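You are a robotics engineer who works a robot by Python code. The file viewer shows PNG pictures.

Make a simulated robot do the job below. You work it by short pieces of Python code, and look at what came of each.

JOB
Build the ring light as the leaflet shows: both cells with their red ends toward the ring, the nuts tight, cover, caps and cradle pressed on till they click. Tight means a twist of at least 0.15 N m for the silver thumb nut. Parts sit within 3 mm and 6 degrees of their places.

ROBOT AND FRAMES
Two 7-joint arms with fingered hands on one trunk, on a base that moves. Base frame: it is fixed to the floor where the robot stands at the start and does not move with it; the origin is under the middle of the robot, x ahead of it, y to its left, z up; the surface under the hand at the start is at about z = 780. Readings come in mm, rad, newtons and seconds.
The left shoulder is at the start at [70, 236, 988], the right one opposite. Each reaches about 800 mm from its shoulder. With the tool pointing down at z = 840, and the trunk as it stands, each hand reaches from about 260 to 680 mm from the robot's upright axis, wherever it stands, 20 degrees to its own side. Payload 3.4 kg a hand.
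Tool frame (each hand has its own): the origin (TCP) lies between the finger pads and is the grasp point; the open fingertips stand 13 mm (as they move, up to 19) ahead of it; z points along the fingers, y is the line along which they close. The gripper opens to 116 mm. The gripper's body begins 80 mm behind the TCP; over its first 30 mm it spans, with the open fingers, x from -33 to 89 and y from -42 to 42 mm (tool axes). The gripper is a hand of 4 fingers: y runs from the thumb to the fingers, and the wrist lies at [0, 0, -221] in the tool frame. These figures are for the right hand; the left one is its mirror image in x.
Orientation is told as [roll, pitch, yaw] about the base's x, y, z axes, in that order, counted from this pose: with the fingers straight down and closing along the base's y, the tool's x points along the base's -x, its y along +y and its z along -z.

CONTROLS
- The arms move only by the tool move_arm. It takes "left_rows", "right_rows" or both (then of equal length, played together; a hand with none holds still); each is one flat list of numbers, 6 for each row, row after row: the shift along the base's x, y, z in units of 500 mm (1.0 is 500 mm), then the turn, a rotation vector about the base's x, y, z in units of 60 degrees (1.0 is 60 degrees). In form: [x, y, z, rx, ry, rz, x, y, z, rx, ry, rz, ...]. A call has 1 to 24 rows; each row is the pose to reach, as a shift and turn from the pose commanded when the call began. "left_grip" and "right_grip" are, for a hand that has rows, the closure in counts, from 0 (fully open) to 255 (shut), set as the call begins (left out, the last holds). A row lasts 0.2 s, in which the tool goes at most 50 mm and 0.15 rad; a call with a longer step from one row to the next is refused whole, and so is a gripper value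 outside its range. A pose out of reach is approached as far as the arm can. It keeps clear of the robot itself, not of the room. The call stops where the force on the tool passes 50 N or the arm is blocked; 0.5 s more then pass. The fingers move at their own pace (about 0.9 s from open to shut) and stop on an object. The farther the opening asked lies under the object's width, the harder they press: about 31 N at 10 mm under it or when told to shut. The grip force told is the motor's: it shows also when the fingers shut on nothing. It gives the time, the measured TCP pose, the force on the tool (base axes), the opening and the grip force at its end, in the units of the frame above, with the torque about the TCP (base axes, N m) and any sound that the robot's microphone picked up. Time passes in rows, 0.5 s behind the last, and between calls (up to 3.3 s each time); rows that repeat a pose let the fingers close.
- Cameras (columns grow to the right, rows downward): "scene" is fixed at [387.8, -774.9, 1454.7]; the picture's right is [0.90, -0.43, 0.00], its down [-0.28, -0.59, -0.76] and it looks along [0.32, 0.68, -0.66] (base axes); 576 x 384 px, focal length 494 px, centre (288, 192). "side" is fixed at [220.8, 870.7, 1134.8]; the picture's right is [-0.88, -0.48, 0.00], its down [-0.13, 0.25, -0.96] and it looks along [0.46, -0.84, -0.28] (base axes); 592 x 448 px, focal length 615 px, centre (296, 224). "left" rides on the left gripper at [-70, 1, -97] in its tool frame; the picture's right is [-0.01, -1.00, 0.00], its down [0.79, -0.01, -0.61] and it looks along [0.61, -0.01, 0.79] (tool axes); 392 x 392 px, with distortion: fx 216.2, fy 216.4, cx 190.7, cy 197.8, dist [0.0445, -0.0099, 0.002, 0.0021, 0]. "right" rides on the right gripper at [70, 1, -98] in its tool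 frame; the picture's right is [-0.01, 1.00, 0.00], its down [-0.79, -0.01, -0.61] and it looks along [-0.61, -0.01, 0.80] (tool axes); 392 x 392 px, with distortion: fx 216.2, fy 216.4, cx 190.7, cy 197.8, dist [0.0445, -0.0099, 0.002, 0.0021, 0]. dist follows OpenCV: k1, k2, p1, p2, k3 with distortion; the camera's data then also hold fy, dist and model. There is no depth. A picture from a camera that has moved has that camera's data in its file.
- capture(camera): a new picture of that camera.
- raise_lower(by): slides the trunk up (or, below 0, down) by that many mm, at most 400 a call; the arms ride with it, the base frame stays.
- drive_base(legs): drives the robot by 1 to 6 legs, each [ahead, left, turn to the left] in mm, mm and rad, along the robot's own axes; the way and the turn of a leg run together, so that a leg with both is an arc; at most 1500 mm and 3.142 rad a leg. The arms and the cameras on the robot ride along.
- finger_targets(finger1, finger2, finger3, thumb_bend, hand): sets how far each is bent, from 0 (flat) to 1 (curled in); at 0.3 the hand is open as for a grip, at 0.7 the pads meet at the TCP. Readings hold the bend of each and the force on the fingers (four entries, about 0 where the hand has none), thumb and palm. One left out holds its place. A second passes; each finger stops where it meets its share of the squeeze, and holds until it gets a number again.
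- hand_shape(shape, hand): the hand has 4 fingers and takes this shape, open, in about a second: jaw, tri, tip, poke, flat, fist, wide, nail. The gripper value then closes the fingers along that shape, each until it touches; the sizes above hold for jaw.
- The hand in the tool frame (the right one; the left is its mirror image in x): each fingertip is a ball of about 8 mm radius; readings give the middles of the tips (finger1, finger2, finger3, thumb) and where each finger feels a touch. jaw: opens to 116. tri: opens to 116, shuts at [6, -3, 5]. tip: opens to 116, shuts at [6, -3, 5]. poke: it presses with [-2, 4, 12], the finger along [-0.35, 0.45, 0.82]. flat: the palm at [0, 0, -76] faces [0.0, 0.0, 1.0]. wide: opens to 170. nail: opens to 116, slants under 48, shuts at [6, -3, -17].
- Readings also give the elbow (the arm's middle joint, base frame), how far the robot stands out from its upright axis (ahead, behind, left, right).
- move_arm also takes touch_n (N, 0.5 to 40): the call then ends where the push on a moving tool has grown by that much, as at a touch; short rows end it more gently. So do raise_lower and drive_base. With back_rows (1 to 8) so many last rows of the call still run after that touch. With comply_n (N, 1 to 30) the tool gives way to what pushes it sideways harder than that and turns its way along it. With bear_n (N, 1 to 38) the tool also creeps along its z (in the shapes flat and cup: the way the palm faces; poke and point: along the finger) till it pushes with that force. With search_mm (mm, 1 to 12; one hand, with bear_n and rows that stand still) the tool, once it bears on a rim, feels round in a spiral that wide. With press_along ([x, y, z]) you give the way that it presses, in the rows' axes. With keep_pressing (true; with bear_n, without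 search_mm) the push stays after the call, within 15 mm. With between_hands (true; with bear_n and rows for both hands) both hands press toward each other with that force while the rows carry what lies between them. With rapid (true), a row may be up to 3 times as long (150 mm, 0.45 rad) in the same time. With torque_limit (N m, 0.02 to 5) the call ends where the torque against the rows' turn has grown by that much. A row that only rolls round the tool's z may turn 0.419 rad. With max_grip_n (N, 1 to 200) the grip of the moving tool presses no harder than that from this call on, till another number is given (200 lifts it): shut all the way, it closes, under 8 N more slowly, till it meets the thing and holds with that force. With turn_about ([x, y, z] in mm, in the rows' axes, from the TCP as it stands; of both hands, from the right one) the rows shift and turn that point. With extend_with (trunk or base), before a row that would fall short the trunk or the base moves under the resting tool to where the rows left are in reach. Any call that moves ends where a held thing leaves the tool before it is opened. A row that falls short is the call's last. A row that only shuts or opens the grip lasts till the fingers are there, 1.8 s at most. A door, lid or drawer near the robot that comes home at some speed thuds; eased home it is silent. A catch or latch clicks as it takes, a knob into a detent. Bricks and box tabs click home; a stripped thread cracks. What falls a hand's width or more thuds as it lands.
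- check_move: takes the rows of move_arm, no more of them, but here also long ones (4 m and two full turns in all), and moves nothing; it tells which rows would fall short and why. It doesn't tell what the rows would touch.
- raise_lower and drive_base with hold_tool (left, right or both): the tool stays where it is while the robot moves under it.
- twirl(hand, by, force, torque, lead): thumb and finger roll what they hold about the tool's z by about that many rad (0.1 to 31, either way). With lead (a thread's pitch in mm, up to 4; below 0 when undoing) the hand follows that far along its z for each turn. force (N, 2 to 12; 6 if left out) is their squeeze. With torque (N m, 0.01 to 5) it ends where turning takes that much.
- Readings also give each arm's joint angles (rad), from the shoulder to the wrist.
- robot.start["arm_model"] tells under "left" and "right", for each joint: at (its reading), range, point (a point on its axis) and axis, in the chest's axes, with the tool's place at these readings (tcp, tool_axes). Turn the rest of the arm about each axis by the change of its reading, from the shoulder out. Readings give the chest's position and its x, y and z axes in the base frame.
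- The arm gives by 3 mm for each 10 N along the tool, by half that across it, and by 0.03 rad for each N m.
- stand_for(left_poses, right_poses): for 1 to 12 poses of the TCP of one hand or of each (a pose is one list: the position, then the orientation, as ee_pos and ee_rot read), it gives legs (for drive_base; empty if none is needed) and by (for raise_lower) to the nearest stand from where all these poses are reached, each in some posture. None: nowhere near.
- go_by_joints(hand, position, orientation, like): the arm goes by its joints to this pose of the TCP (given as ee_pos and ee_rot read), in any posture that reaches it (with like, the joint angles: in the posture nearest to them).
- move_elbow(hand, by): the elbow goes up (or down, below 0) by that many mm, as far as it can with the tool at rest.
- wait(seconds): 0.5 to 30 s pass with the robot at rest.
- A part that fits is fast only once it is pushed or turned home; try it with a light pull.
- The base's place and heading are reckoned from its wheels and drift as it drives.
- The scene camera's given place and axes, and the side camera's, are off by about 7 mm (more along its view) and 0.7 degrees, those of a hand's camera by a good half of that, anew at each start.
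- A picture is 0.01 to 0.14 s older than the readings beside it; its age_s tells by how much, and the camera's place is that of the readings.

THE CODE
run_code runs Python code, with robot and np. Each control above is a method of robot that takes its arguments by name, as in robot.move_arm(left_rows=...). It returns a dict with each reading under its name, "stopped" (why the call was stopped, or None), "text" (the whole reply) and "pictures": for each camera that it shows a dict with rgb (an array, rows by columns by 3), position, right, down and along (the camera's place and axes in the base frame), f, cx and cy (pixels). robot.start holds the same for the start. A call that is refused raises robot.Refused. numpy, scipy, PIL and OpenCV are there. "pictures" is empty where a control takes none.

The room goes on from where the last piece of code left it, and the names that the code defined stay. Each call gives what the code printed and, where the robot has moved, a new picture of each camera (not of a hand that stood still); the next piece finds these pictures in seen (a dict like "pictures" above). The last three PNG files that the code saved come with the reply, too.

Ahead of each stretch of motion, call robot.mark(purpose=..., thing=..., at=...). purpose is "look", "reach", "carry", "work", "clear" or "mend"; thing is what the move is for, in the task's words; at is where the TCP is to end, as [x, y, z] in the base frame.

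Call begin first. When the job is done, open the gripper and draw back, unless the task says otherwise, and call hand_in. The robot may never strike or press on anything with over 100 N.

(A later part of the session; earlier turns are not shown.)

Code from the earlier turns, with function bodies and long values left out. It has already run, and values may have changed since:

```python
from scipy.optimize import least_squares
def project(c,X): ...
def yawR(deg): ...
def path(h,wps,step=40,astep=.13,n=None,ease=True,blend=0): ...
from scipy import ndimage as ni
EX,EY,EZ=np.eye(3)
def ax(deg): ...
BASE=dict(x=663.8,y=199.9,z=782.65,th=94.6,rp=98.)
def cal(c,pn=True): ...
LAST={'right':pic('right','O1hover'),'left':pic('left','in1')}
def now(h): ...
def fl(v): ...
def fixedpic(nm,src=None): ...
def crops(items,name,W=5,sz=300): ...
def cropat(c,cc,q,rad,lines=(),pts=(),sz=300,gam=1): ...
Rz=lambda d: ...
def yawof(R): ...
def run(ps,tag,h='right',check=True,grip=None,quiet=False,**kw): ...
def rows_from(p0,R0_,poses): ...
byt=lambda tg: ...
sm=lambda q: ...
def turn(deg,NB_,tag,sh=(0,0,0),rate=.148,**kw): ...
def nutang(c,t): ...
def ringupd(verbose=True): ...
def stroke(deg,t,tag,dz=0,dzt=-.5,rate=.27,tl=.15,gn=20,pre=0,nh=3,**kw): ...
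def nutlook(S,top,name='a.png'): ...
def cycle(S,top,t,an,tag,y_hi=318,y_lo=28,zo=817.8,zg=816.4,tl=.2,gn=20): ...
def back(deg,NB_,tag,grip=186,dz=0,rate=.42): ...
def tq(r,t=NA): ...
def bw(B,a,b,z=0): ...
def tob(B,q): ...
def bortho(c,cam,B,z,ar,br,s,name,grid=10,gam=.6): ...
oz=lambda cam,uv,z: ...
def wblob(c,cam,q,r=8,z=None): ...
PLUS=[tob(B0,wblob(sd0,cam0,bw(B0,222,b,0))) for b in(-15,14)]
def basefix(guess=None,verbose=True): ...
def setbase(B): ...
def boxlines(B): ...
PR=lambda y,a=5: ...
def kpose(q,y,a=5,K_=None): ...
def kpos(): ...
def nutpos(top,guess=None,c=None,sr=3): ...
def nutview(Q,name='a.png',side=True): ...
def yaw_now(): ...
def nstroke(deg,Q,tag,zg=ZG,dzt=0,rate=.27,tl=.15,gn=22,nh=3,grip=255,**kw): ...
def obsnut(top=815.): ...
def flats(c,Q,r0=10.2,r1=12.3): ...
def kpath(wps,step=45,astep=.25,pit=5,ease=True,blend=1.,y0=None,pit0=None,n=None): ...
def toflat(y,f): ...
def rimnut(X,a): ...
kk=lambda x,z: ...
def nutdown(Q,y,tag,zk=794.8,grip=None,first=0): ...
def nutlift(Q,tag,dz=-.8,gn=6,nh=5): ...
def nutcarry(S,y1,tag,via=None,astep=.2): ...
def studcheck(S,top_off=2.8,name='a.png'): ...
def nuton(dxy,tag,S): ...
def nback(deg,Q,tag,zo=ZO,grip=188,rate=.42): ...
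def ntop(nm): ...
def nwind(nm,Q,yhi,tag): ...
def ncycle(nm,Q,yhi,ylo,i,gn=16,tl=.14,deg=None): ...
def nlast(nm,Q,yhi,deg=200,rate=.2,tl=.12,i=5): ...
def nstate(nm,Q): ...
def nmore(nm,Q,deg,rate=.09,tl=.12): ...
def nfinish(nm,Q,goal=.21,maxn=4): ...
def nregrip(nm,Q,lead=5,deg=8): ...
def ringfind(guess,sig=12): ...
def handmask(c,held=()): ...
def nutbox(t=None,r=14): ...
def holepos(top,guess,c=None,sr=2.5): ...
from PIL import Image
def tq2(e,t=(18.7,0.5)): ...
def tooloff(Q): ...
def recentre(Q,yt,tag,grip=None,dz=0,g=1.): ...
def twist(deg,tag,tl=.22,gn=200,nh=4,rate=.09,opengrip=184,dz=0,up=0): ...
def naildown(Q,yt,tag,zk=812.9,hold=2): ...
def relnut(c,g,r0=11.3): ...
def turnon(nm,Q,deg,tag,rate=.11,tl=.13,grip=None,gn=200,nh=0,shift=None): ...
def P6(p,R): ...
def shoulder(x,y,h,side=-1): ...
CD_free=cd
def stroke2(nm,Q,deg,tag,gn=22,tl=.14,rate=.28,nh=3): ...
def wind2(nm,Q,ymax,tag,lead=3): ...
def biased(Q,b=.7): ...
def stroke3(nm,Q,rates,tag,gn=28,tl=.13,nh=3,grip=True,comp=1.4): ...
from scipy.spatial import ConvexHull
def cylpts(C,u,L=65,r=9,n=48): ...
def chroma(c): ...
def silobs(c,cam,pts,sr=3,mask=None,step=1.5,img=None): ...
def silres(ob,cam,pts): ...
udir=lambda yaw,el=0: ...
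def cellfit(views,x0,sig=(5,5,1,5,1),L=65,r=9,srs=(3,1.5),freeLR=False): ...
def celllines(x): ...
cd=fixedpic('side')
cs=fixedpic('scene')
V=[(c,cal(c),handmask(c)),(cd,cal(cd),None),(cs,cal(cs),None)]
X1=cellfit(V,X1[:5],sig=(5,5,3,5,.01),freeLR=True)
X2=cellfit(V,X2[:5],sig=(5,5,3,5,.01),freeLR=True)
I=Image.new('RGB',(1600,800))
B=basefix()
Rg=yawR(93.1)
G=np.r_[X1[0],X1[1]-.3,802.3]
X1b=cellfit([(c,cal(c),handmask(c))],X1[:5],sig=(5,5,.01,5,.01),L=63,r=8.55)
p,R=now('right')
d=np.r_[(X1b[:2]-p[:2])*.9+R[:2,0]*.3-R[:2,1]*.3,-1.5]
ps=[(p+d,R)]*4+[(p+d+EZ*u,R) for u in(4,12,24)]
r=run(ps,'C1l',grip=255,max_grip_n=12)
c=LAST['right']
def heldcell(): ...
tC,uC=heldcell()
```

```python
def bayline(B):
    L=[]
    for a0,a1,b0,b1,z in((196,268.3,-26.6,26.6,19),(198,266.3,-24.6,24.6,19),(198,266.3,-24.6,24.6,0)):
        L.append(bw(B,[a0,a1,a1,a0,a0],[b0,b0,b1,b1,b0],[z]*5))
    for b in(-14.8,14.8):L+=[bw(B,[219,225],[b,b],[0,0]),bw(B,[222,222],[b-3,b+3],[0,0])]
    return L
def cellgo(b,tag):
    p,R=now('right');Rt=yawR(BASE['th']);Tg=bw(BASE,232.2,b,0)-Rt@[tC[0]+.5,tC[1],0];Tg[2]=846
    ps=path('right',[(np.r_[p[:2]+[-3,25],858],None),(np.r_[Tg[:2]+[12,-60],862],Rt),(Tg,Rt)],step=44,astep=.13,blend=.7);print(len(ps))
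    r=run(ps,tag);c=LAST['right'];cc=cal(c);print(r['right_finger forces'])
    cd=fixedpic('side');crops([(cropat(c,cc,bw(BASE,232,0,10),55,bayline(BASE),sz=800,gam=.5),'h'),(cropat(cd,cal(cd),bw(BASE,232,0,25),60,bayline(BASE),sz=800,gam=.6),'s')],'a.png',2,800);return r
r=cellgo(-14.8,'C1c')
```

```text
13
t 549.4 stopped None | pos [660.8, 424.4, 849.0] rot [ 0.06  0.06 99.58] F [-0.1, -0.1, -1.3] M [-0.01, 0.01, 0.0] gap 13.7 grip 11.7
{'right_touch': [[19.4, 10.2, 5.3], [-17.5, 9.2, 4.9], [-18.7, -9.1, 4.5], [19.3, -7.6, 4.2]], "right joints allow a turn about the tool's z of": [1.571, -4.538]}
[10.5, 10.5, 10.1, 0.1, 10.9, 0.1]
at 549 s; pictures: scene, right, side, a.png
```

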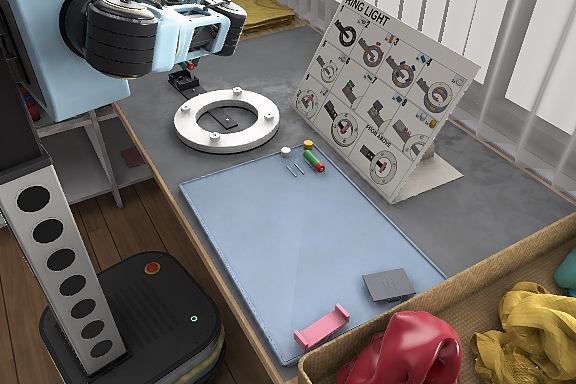

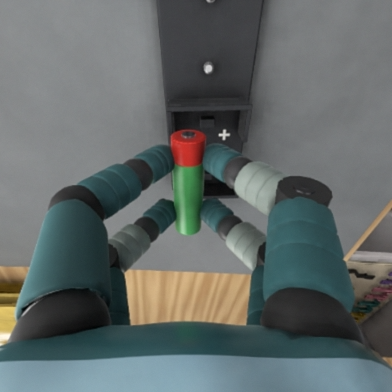

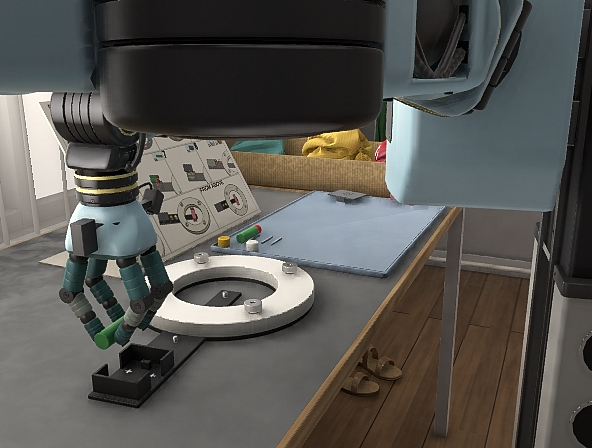

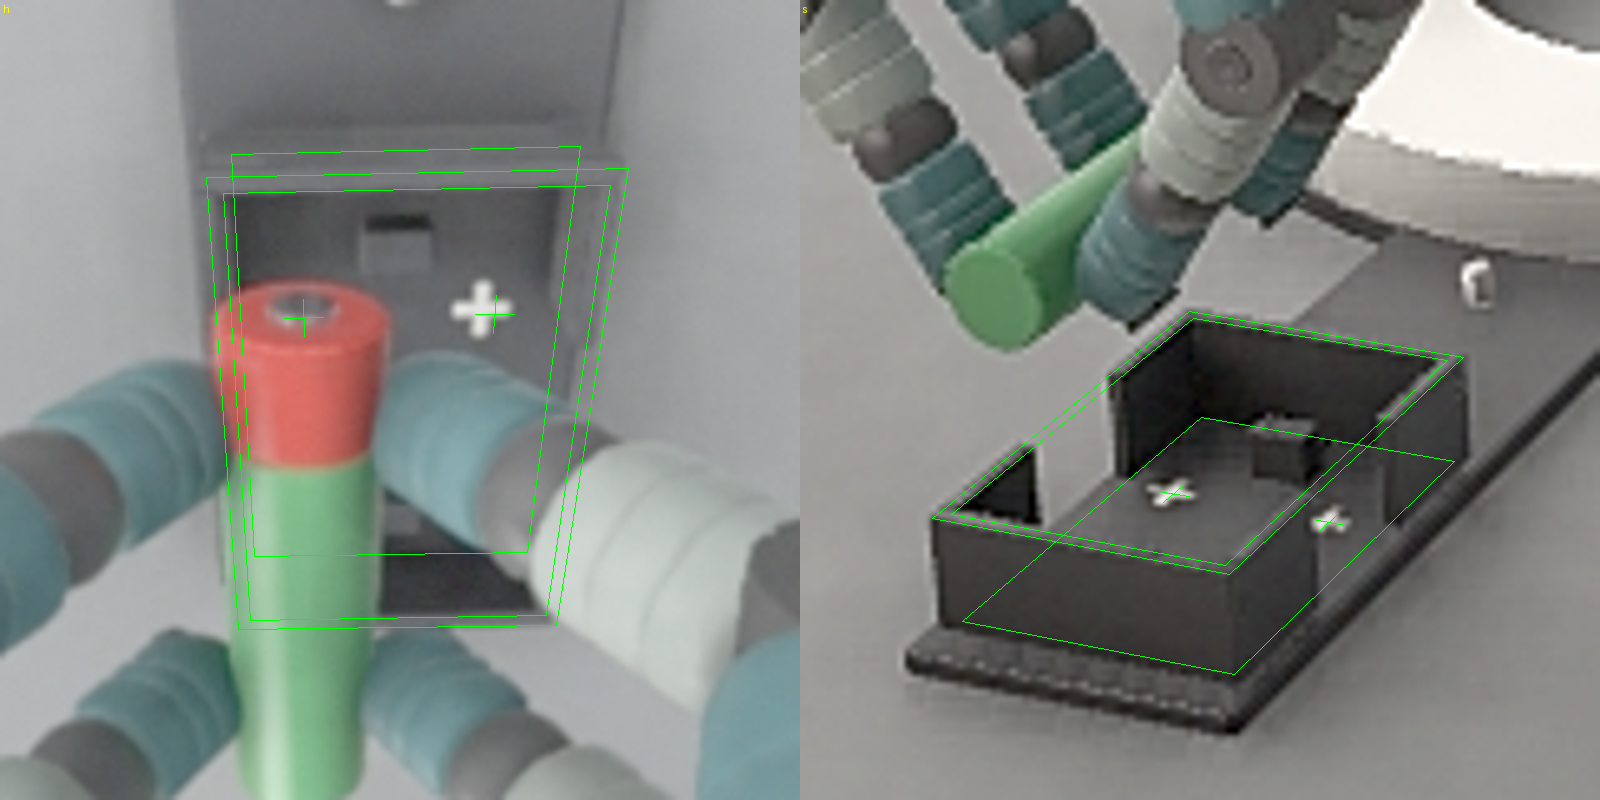

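```python
c=LAST['right'];cc=cal(c)
def enh(c,lo,hi):
    g=np.asarray(c['rgb']).astype(np.float32);d=dict(c);d['rgb']=np.clip((g-lo)/(hi-lo)*255,0,255).astype(np.uint8);return d
print(PLUS)
w=wblob(c,cc,bw(BASE,221,13,0));print(tob(BASE,w))
ce=enh(c,15,110)
I=Image.fromarray(ce['rgb'][55:215,150:270]).resize((960,1280),Image.BICUBIC);I.save('a.png')
```

```text
[array([222.13, -15.57,   0.  ]), array([222.4 ,  13.85,   0.  ])]
[221.09  12.57   0.  ]
at 549 s; pictures: a.png
```

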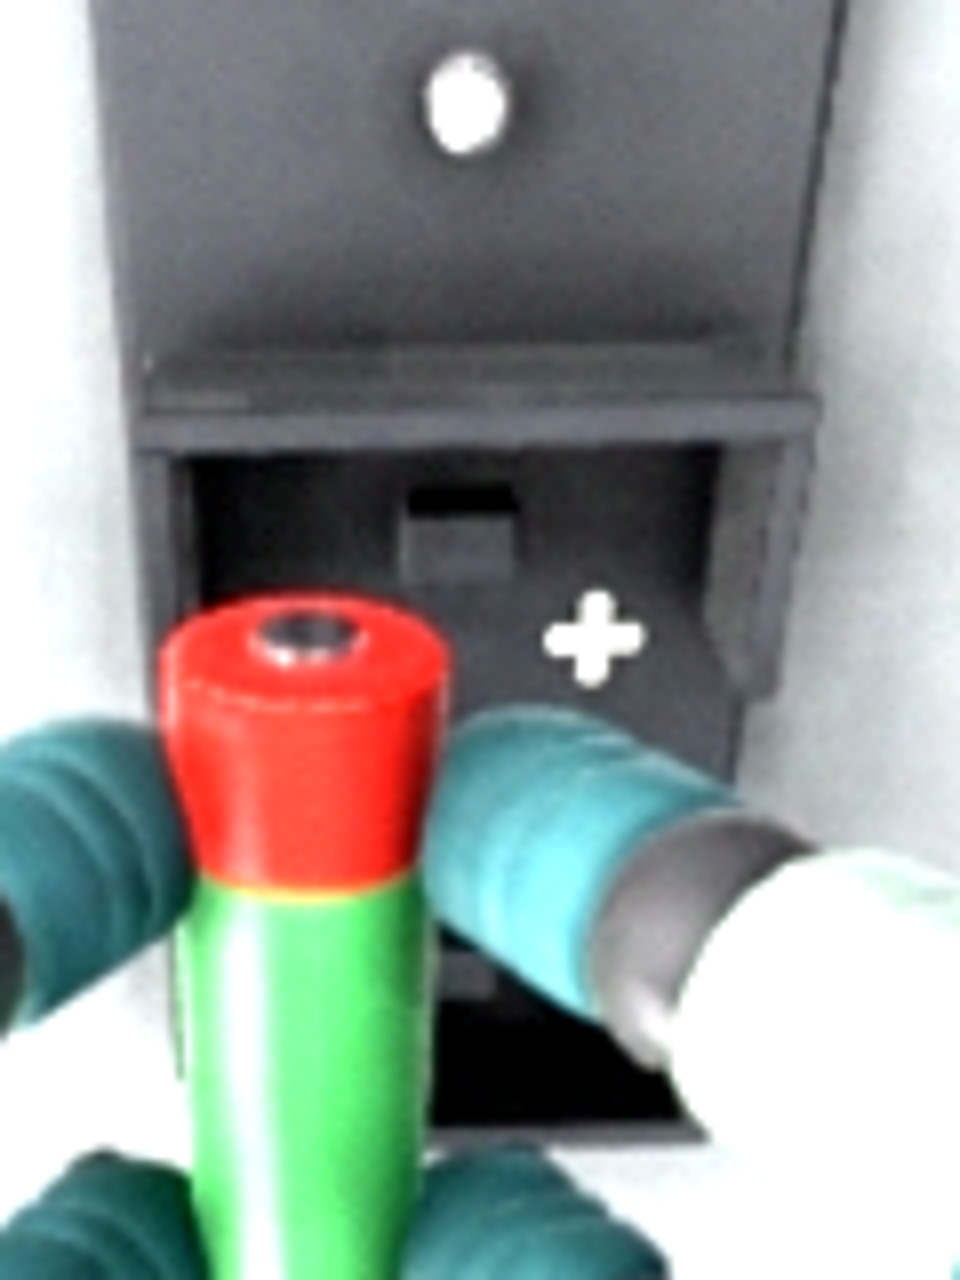

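```python
f_=lambda X,Y,z:tob(BASE,oz(cc,np.array([150+X/8-.5,55+Y/8-.5]),BASE['z']+z))
for n_,X,Y,z in[('near out',480,403,19),('near in',480,447,19),('near out L',200,410,19),('near out R',780,397,19),('near bottom',480,343,0),('far in',560,1126,19),('far out',560,1145,19),('R out',820,400,19),('R out2',775,690,19),('R in',785,440,19),('R in2',745,685,19),('L out',130,415,19),('L in',168,455,19),('L out far',180,1075,19),('plus',594,638,0),('block top l',400,520,7),('block top r',517,515,7),('block far',460,583,7),('block base',460,487,0),('post top',465,118,9),('post base',467,90,0),('plate L',88,0,0),('plate R',838,0,0)]:print(n_,f_(X,Y,z))
p,R=now('right');x=cellfit([(c,cc,handmask(c))],np.r_[p+R@[0,0,6.3],yaw_now(),0],sig=(3,3,.3,3,.5),L=63.3,r=8.6);print('cell in base',tob(BASE,x[:3]),x[3]-BASE['th'],R.T@(x[:3]-p))
g_=lambda X,Y,z:tob(BASE,oz(cc,np.array([150+X/8-.5,55+Y/8-.5]),z))
print('red face centre',g_(307,650,x[2]),'button',g_(307,635,x[2]),'red top edge',g_(307,707,x[2]+9),'red bottom edge',g_(307,594,x[2]-9))
cd=fixedpic('side');cam=cal(cd);xs=cellfit([(cd,cam,None)],x[:5],sig=(2,2,2,.1,.1),L=63.3,r=8.6,srs=(2,1.5));print(tob(BASE,xs[:3]))
cropat(cd,cam,x[:3],45,celllines(x),sz=800).save('a.png')
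```

```text
near out [194.61  -0.93  19.  ]
near in [197.9   -0.78  19.  ]
near out L [194.75 -22.94  19.  ]
near out R [194.67  22.5   19.  ]
near bottom [194.56   0.49   0.  ]
far in [265.62  10.29  19.  ]
far out [268.1   10.46  19.  ]
R out [194.97  25.65  19.  ]
R out2 [218.63  25.68  19.  ]
R in [197.89  23.39  19.  ]
R in2 [218.12  23.02  19.  ]
L out [195.04 -28.47  19.  ]
L in [198.09 -25.69  19.  ]
L out far [258.44 -28.72  19.  ]
plus [221.03  12.62   0.  ]
block top l [207.28  -6.57   7.  ]
block top r [207.04   3.77   7.  ]
block far [212.97  -1.05   7.  ]
block base [206.64  -0.82   0.  ]
post top [176.74  -2.12   9.  ]
post base [175.94  -1.39   0.  ]
plate L [169.58 -31.16   0.  ]
plate R [170.67  27.24   0.  ]
cell [663.9  425.73 841.89  99.91  -0.01  63.3    8.6 ] [(79, 0.64)]
cell in base [230.61 -15.2   57.  ] 0.3144755778659629 [-0.21 -0.11  4.94]
red face centre [199.35 -14.47  57.  ] button [198.39 -14.45  57.  ] red top edge [199.28 -14.44  66.  ] red bottom edge [199.03 -14.5   48.  ]
cell [663.53 426.73 841.44  99.88   0.03  63.3    8.6 ] [(45, 0.21)]
[231.65 -14.99  56.55]
at 549 s; pictures: a.png
```

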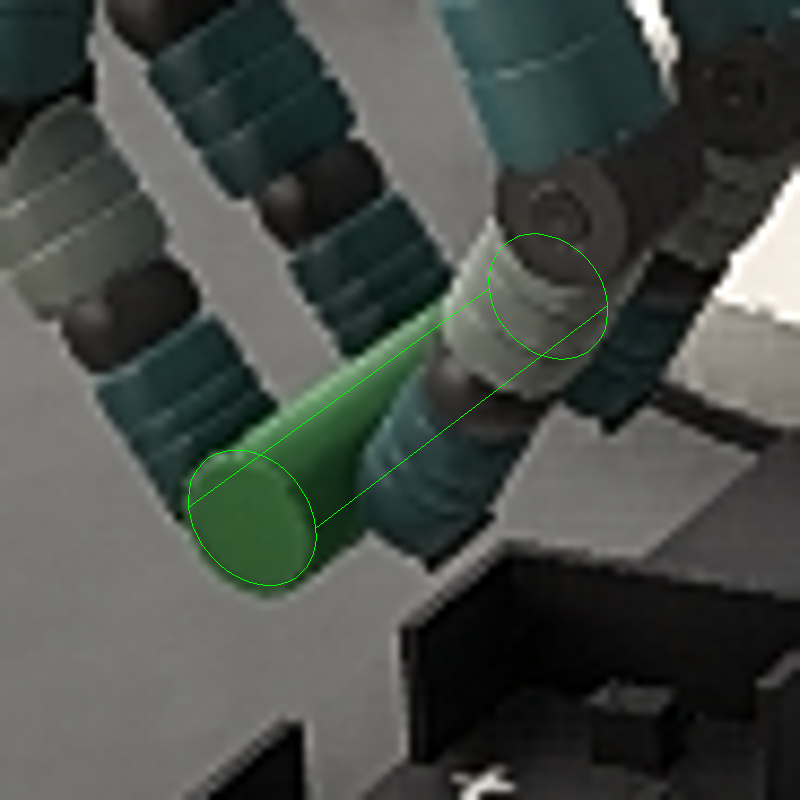

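```python
def celldown(da,db,tag,dyaw=0):
    p,R=now('right');e1,e2=ax(BASE['th']);d=e1*da+e2*db;R2=Rz(dyaw)@R
    ps=[(np.r_[(p+d)[:2],z],R2) for z in(842,837,832,827,823,820,818,816,814,812.5)]
    r=run(ps,tag,touch_n=2.5);c=LAST['right'];cc=cal(c);print(r['right_finger forces'],r['right_fingertips'],now('right')[0])
    cd=fixedpic('side');crops([(cropat(c,cc,bw(BASE,232,0,10),55,[],sz=800,gam=.5),'h'),(cropat(cd,cal(cd),bw(BASE,232,0,20),55,[],sz=800,gam=.6),'s')],'a.png',2,800);return r
r=celldown(.7,-.9,'C1e',dyaw=-.2)
```

```text
t 552.0 stopped stopped in row 10 (right hand): the force on the tool changed by as much as was asked; the commanded pose now lies on the row's line, as far along as the tool got | pos [661.7, 427.6, 816.5] rot [ 0.06 -0.11 99.18] F [1.1, -0.3, 0.7] M [0.02, -0.03, 0.01] gap 13.5 grip 11.6
{'right_touch': [[18.4, 9.6, 4.9], [-19.2, 8.6, 4.1], [-19.3, -9.2, 4.7], [19.0, -8.1, 5.2]], "right joints allow a turn about the tool's z of": [1.571, -4.363], 'stopped in row 10 (right hand)': "the force on the tool changed by as much as was asked; the commanded pose now lies on the row's line, as far along as the tool got"}
[10.5, 11.3, 10.8, 0.1, 12.3, 0.0] [[18.4, 14.1, 3.8], [-19.4, 14.1, 3.8], [-19.0, -13.3, 3.7], [18.4, -13.7, 4.0]] [662.98 426.33 815.23]
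at 552 s; pictures: scene, right, side, a.png
```

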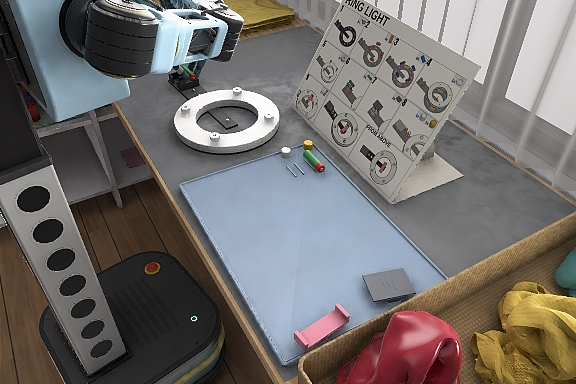

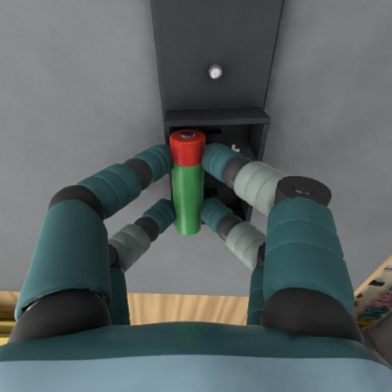

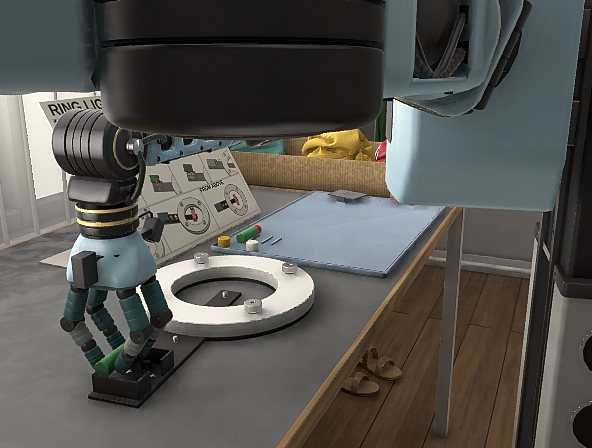

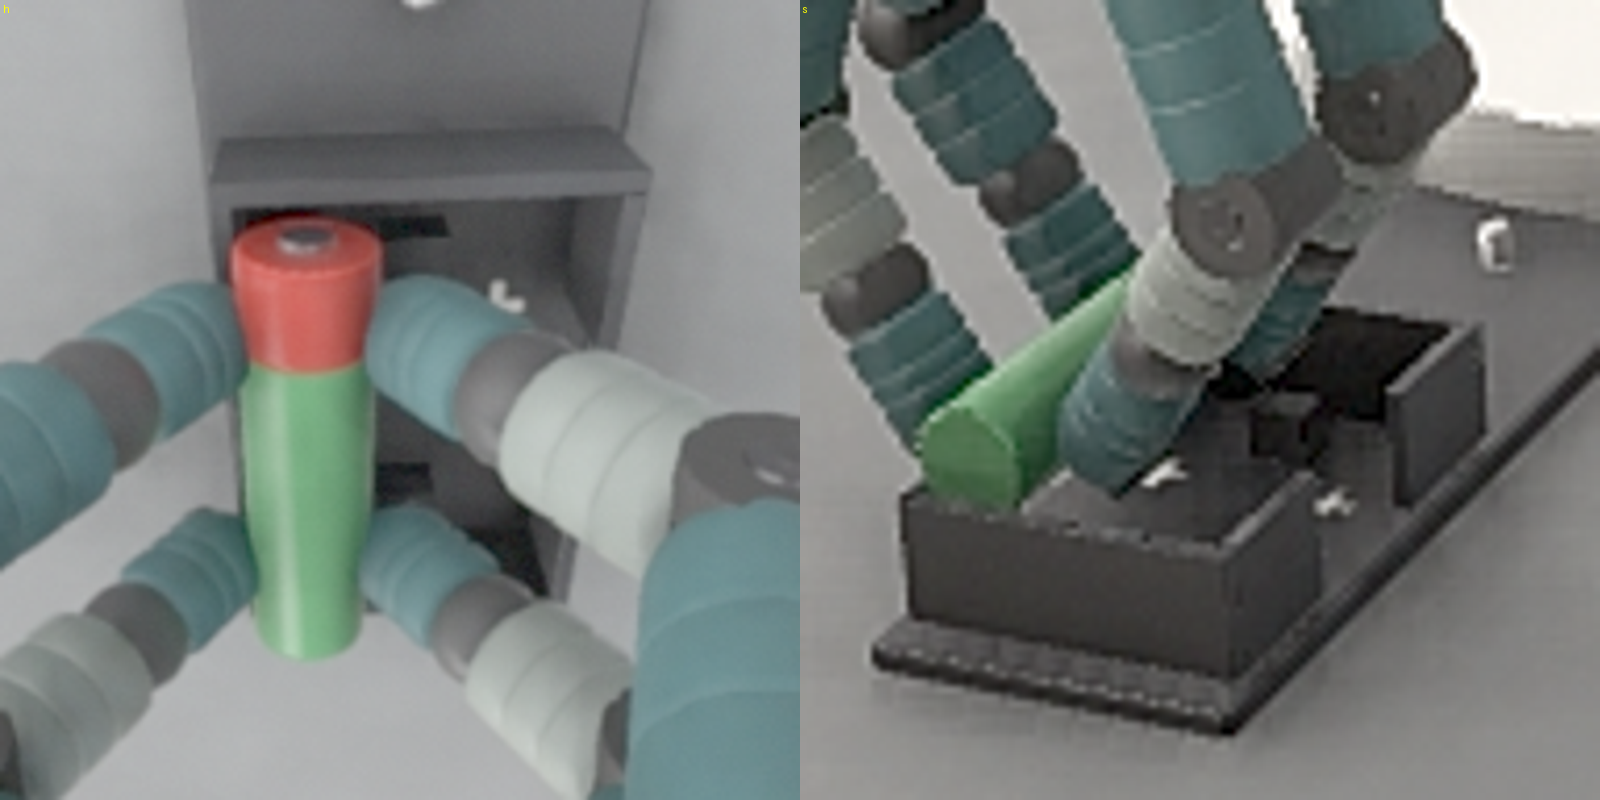

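```python
p,R=now('right');robot.mark(purpose='clear',thing='cell',at=fl(p+EZ*30))
r=run([(p,R),(p,R),(p+EZ*8,R),(p+EZ*24,R)],'C1r',grip=203);c=LAST['right'];cc=cal(c);print(r['text'][-200:] if 'sound' in r['text'] else '')
cd=fixedpic('side');crops([(cropat(c,cc,bw(BASE,232,0,10),55,[],sz=800,gam=.5),'h'),(cropat(cd,cal(cd),bw(BASE,232,0,20),55,[],sz=800,gam=.6),'s')],'a.png',2,800)
x=cellfit([(c,cc,handmask(c))],np.r_[bw(BASE,232,-15.6,9),BASE['th'],0],sig=(3,3,3,3,3),L=63.3,r=8.6);print(tob(BASE,x[:3]))
```

```text
t 553.9 stopped None | pos [659.6, 428.4, 839.2] rot [ 0.06 -0.17 99.18] F [0.0, 0.6, -0.1] M [-0.01, -0.01, 0.0] gap 23.2 grip 0.0
{"right joints allow a turn about the tool's z of": [1.571, -4.538]}

cell [662.78 428.16 795.39 100.02  -1.15  63.3    8.6 ] [(119, 0.32)]
[233.18 -14.5   10.5 ]
at 554 s; pictures: scene, right, side, a.png
```

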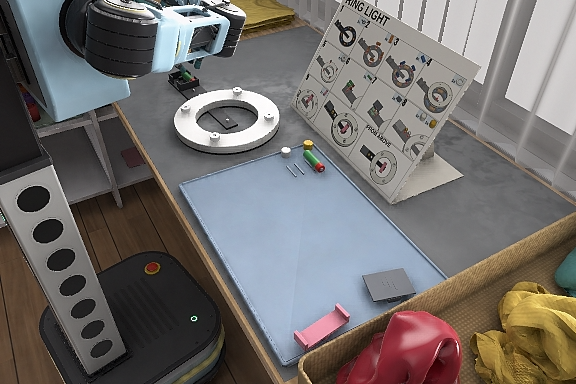

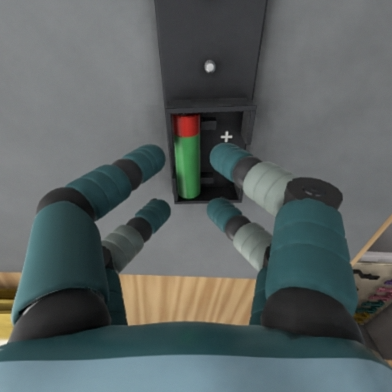

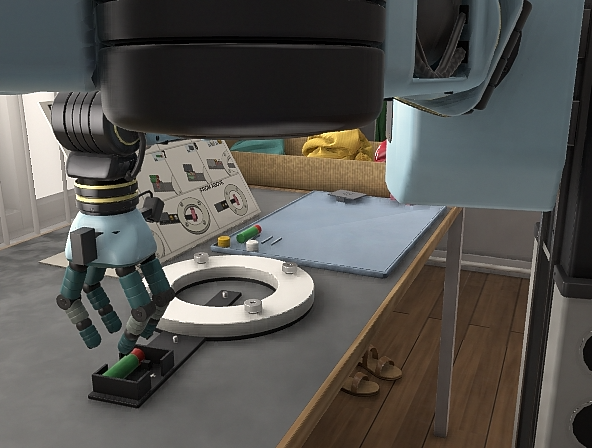

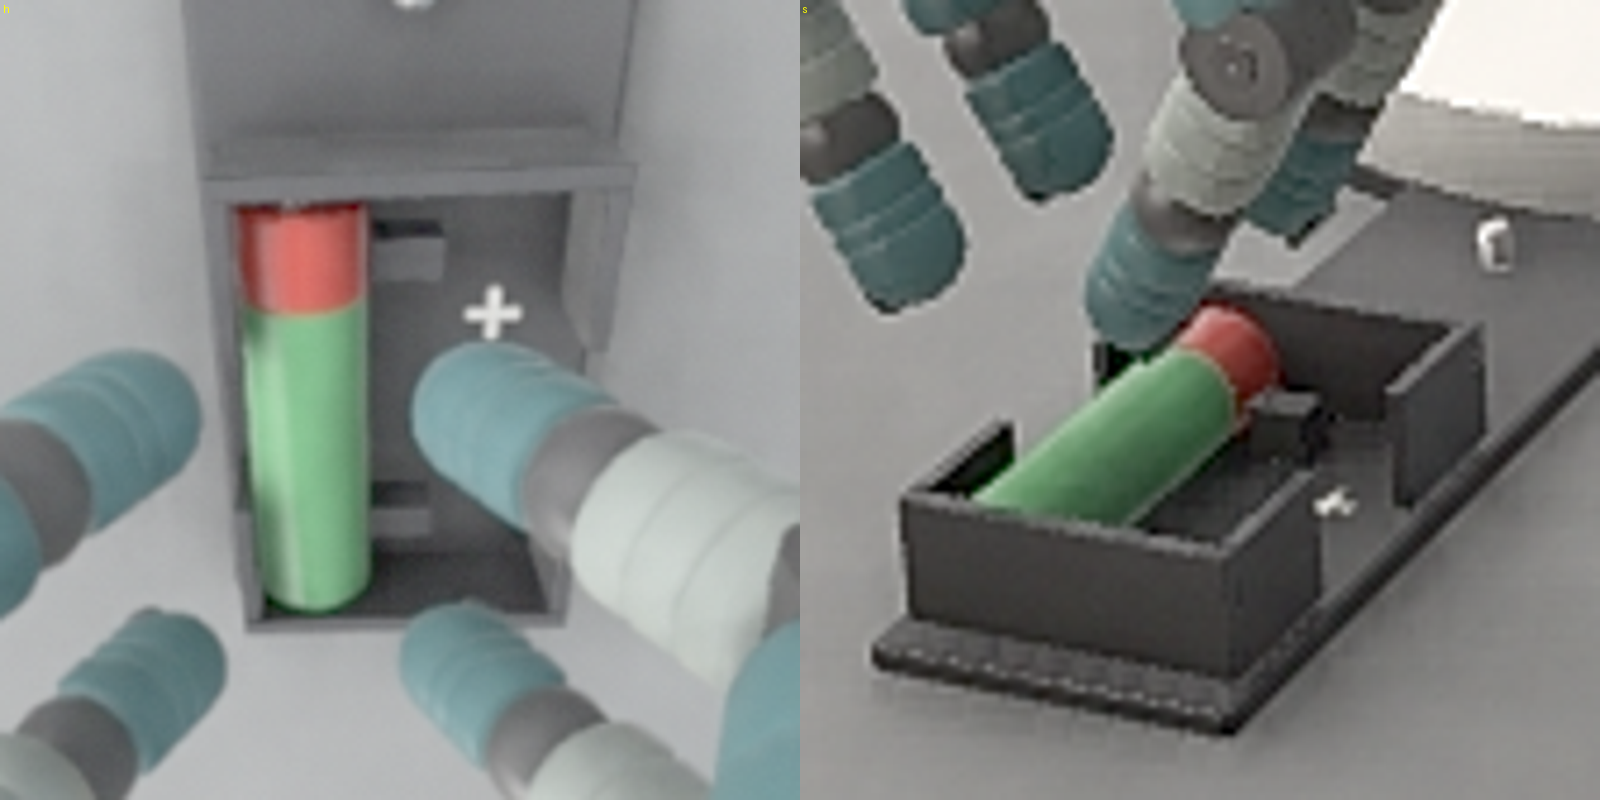

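```python
p,R=now('right');Rg=yawR(93.0);G=np.r_[X2[0]+.3,X2[1]-.2,802.3]
robot.mark(purpose='reach',thing='cell',at=fl(G))
ps=path('right',[(np.r_[p[:2]+[8,-30],858],None),(np.r_[G[:2]+[-8,45],860],Rg),(np.r_[G[:2],838],Rg),(np.r_[G[:2],820],Rg)],step=44,astep=.13,blend=.6)+[(np.r_[G[:2],z],Rg) for z in(811,805,G[2])];print(len(ps))
r=run(ps,'C2d',grip=190);c=LAST['right']
X2b=cellfit([(c,cal(c),handmask(c))],X2[:5],sig=(5,5,.01,5,.01),L=63,r=8.55);p,R=now('right');print(p,R.T@(X2b[:3]-p),yaw_now())
cropat(c,cal(c),X2b[:3],45,celllines(X2b),sz=800).save('a.png')
```

```text
16
t 557.5 stopped None | pos [795.5, -45.0, 803.2] rot [ 0.17  0.11 92.93] F [0.0, -0.6, -0.1] M [-0.01, -0.02, 0.0] gap 28.6 grip 0.1
{"right joints allow a turn about the tool's z of": [2.094, -3.84]}
cell [797.29 -42.84 796.21  92.78   0.    63.     8.55] [(164, 0.36)]
[798.39 -43.83 802.17] [-1.05  1.01  5.96] 93.0630795666675
at 558 s; pictures: scene, right, side, a.png
```

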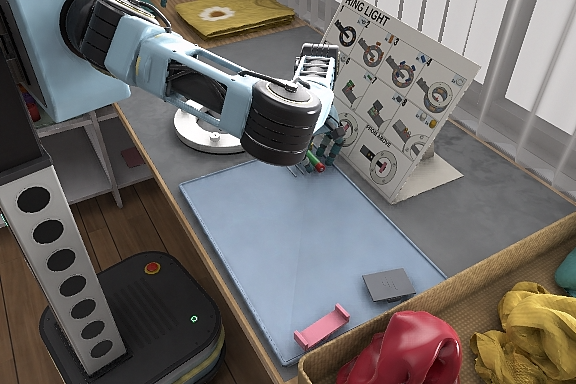

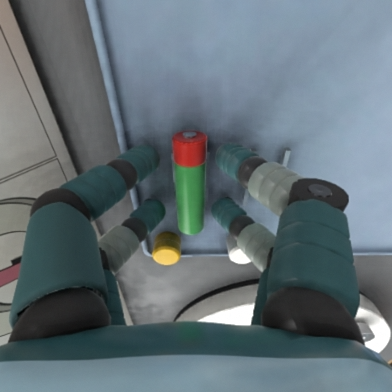

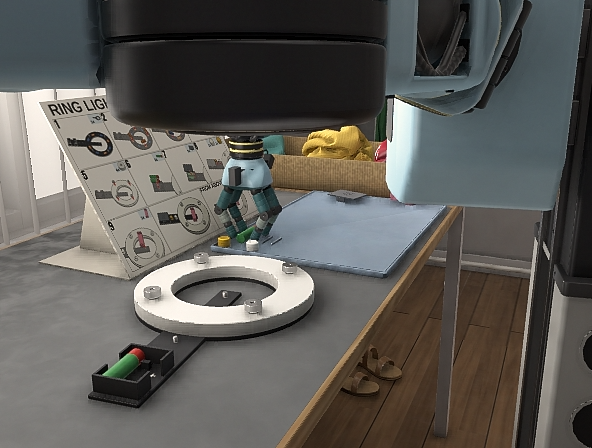

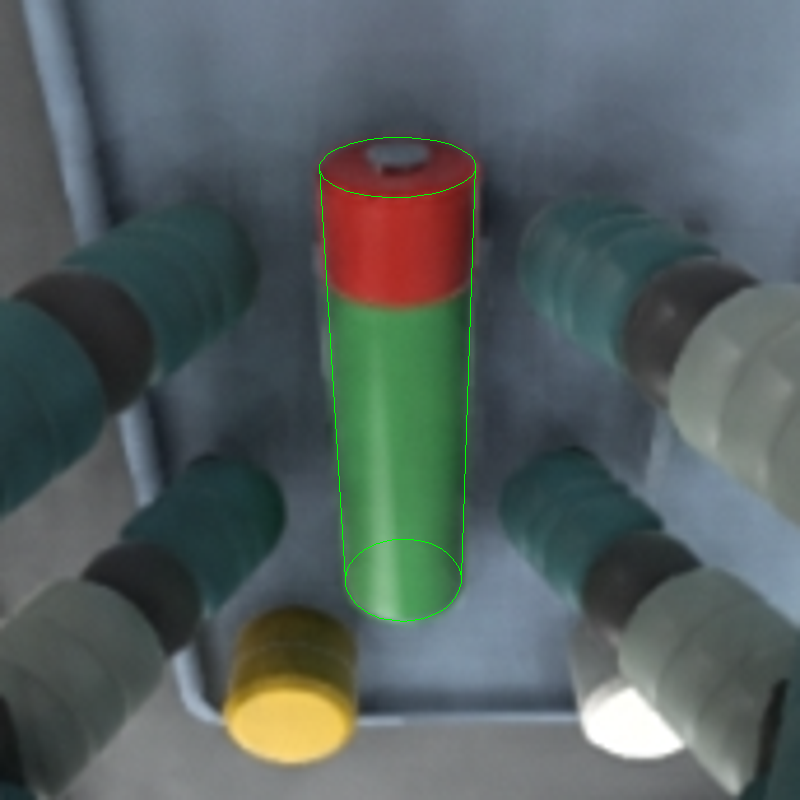

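```python
p,R=now('right');d=np.r_[(X2b[:2]-p[:2])*.6,0.]
ps=[(p+d,R)]*3+[(p+d+EZ*u,R) for u in(4,12,24)]
robot.mark(purpose='carry',thing='cell',at=fl(bw(BASE,232.2,13.9,31)))
r=run(ps,'C2l',grip=255,max_grip_n=12);c=LAST['right'];print(r['right_finger forces'],r['right_fingertips'])
tC,uC=heldcell()
if len([x for x in r.get('right_touch',[]) if x])==4 and abs(uC[1])<.04 and abs(tC[2]-6)<2.5:
    r=cellgo(13.9,'C2c');c=LAST['right'];cc=cal(c)
    Image.fromarray(enh(c,15,110)['rgb'][55:215,110:230]).resize((960,1280),Image.BICUBIC).save('b.png')
```

```text
t 560.8 stopped None | pos [794.4, -41.9, 827.3] rot [ 0.17  0.11 92.93] F [-0.3, -0.1, 0.0] M [-0.03, 0.0, 0.02] gap 13.1 grip 11.8
{'right_touch': [[19.8, 10.8, 4.0], [-19.3, 9.4, 4.9], [-19.2, -8.1, 4.7], [19.1, -8.0, 3.2]], "right joints allow a turn about the tool's z of": [2.094, -3.84]}
[12.1, 11.1, 10.9, 0.0, 12.3, 0.0] [[19.3, 14.5, 5.0], [-19.0, 15.1, 4.8], [-18.4, -14.2, 3.5], [19.3, -12.5, 3.6]]
cell [795.78 -40.52 820.47  92.93   0.13  63.3    8.6 ] [(80, 0.33)]
cell in tool [-0.41  0.27  5.38] [-1. -0. -0.]
13
t 564.6 stopped None | pos [632.2, 421.4, 845.5] rot [-0.46  0.06 99.47] F [-0.4, 0.1, 0.0] M [0.02, 0.01, 0.0] gap 13.0 grip 11.5
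{'right_touch': [[19.4, 9.3, 5.4], [-19.1, 10.0, 5.4], [-18.6, -7.6, 4.1], [18.7, -7.8, 4.0]], "right joints allow a turn about the tool's z of": [1.396, -4.538]}
[11.7, 10.9, 10.9, 0.1, 11.7, 0.1]
at 565 s; pictures: scene, right, side, a.png, b.png
```

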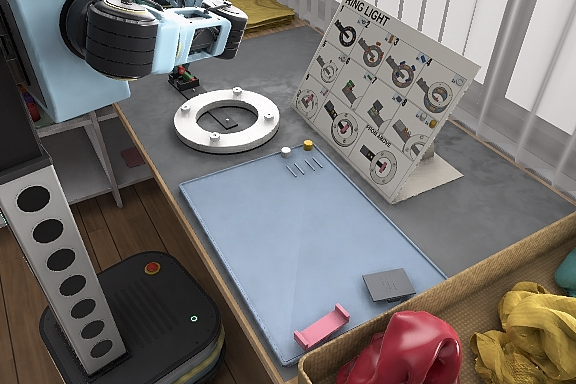

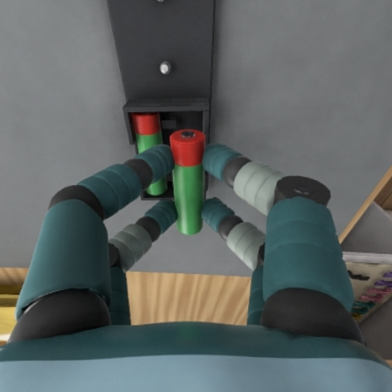

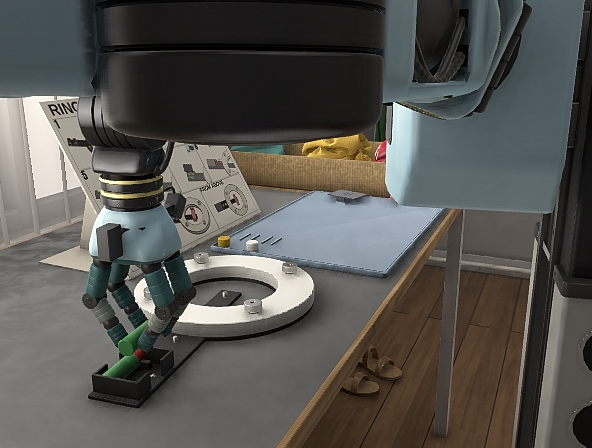

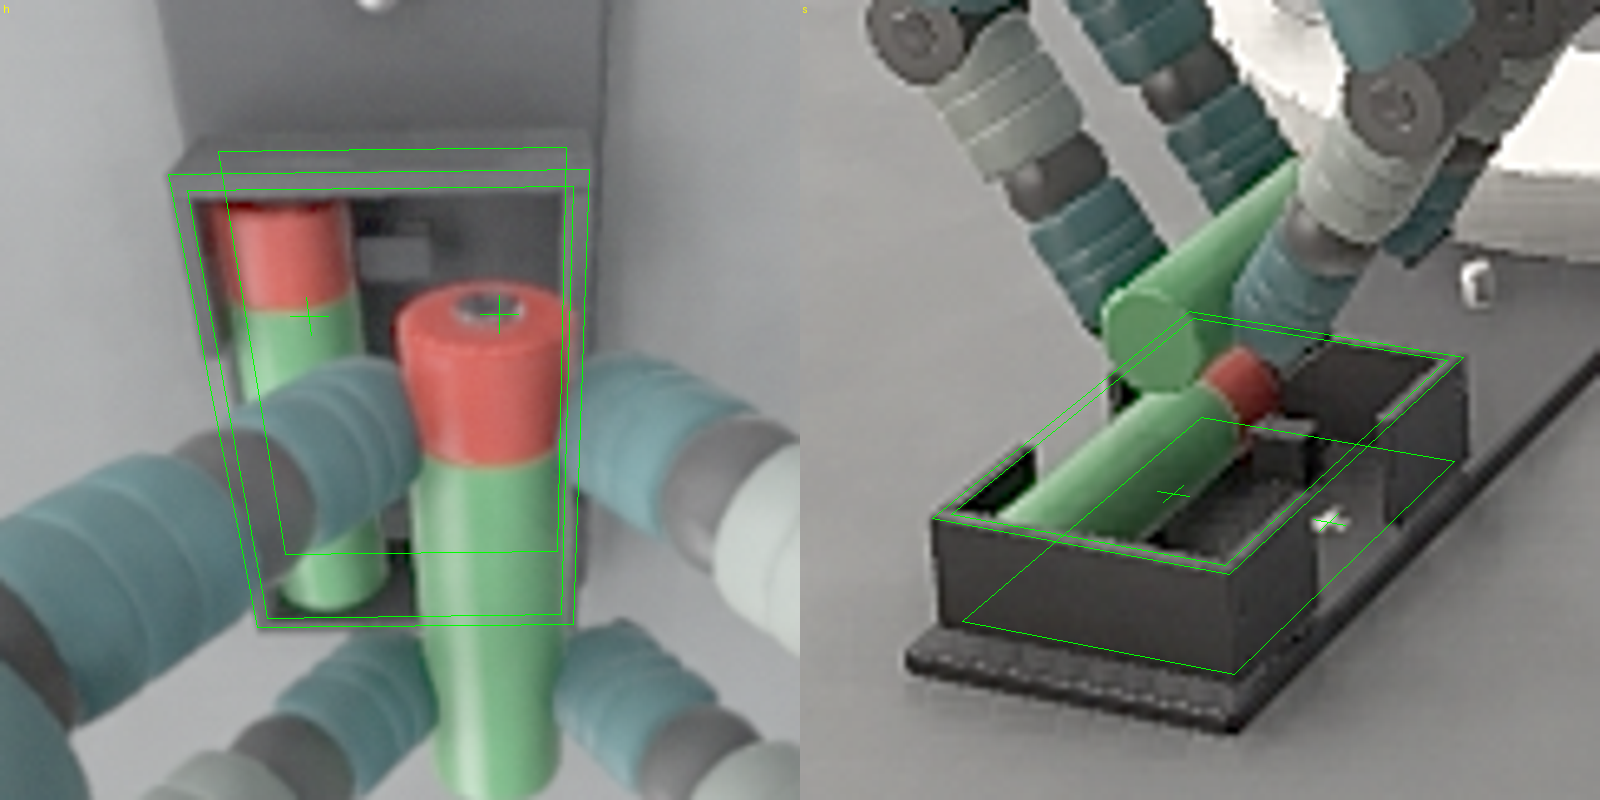

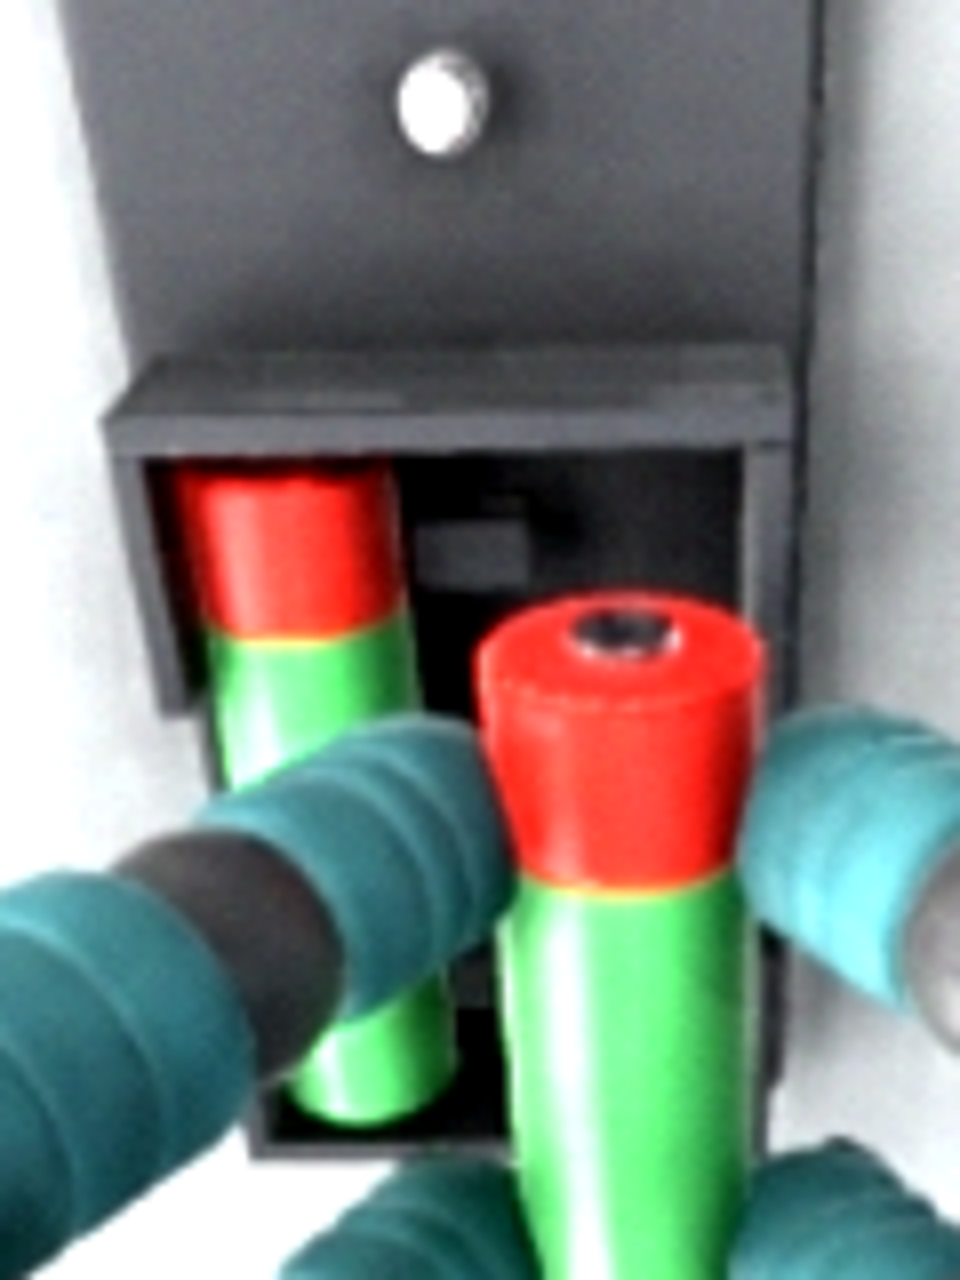

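```python
f_=lambda X,Y,z:tob(BASE,oz(cc,np.array([110+X/8-.5,55+Y/8-.5]),BASE['z']+z))
for n_,X,Y,z in[('near out',480,412,19),('near in',480,453,19),('far in',400,1140,19),('far out',400,1160,19),('R out',793,410,19),('R in',748,450,19),('L out',103,420,19),('L in',140,460,19),('L far',250,1160,19),('R far',765,1150,19),('block l',415,525,7),('block r',528,522,7)]:print(n_,f_(X,Y,z))
p,R=now('right');x=cellfit([(c,cc,handmask(c))],np.r_[p+R@[0,0,5.8],yaw_now(),0],sig=(3,3,.3,3,.5),L=63.3,r=8.6);print('cell in base',tob(BASE,x[:3]),x[3]-BASE['th'],R.T@(x[:3]-p))
cd=fixedpic('side');cam=cal(cd);xs=cellfit([(cd,cam,None)],x[:5],sig=(2,2,2,.1,.1),L=63.3,r=8.6,srs=(2,1.5));print(tob(BASE,xs[:3]))
```

```text
near out [195.8    2.69  19.  ]
near in [198.85   2.47  19.  ]
far in [266.84 -10.74  19.  ]
far out [269.46 -11.    19.  ]
R out [196.    27.07  19.  ]
R in [198.91  23.65  19.  ]
L out [196.13 -26.75  19.  ]
L in [199.13 -24.46  19.  ]
L far [269.24 -26.61  19.  ]
R far [268.64  27.03  19.  ]
block l [208.17  -4.86   7.  ]
block r [208.03   5.09   7.  ]
cell [634.94 422.05 840.38 100.24  -0.08  63.3    8.6 ] [(83, 0.39)]
cell in base [231.81  13.97  55.49] 0.6409447544112084 [-0.12  0.12  4.98]
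cell [635.71 423.31 839.55 100.24  -0.08  63.3    8.6 ] [(40, 0.38)]
[232.92  13.    54.66]
at 565 s; pictures: none, as the robot has not moved
```

```python
r=celldown(.4,.9,'C2e',dyaw=-.4)
```

```text
t 567.0 stopped stopped in row 10 (right hand): the force on the tool changed by as much as was asked; the commanded pose now lies on the row's line, as far along as the tool got | pos [633.0, 421.8, 818.8] rot [-0.23  0.06 99.47] F [-0.5, 0.4, -0.4] M [0.02, 0.0, -0.01] gap 13.2 grip 11.4
{'right_touch': [[18.9, 8.3, 4.8], [-19.6, 8.6, 4.6], [-19.2, -7.4, 4.0], [18.5, -8.0, 4.4]], "right joints allow a turn about the tool's z of": [1.396, -4.538], 'stopped in row 10 (right hand)': "the force on the tool changed by as much as was asked; the commanded pose now lies on the row's line, as far along as the tool got"}
[13.0, 12.0, 11.8, 0.0, 12.5, 0.0] [[19.3, 14.5, 5.0], [-19.0, 15.1, 4.8], [-19.1, -13.0, 3.8], [19.3, -12.5, 3.6]] [634.42 421.98 816.93]
at 567 s; pictures: scene, right, side, a.png
```

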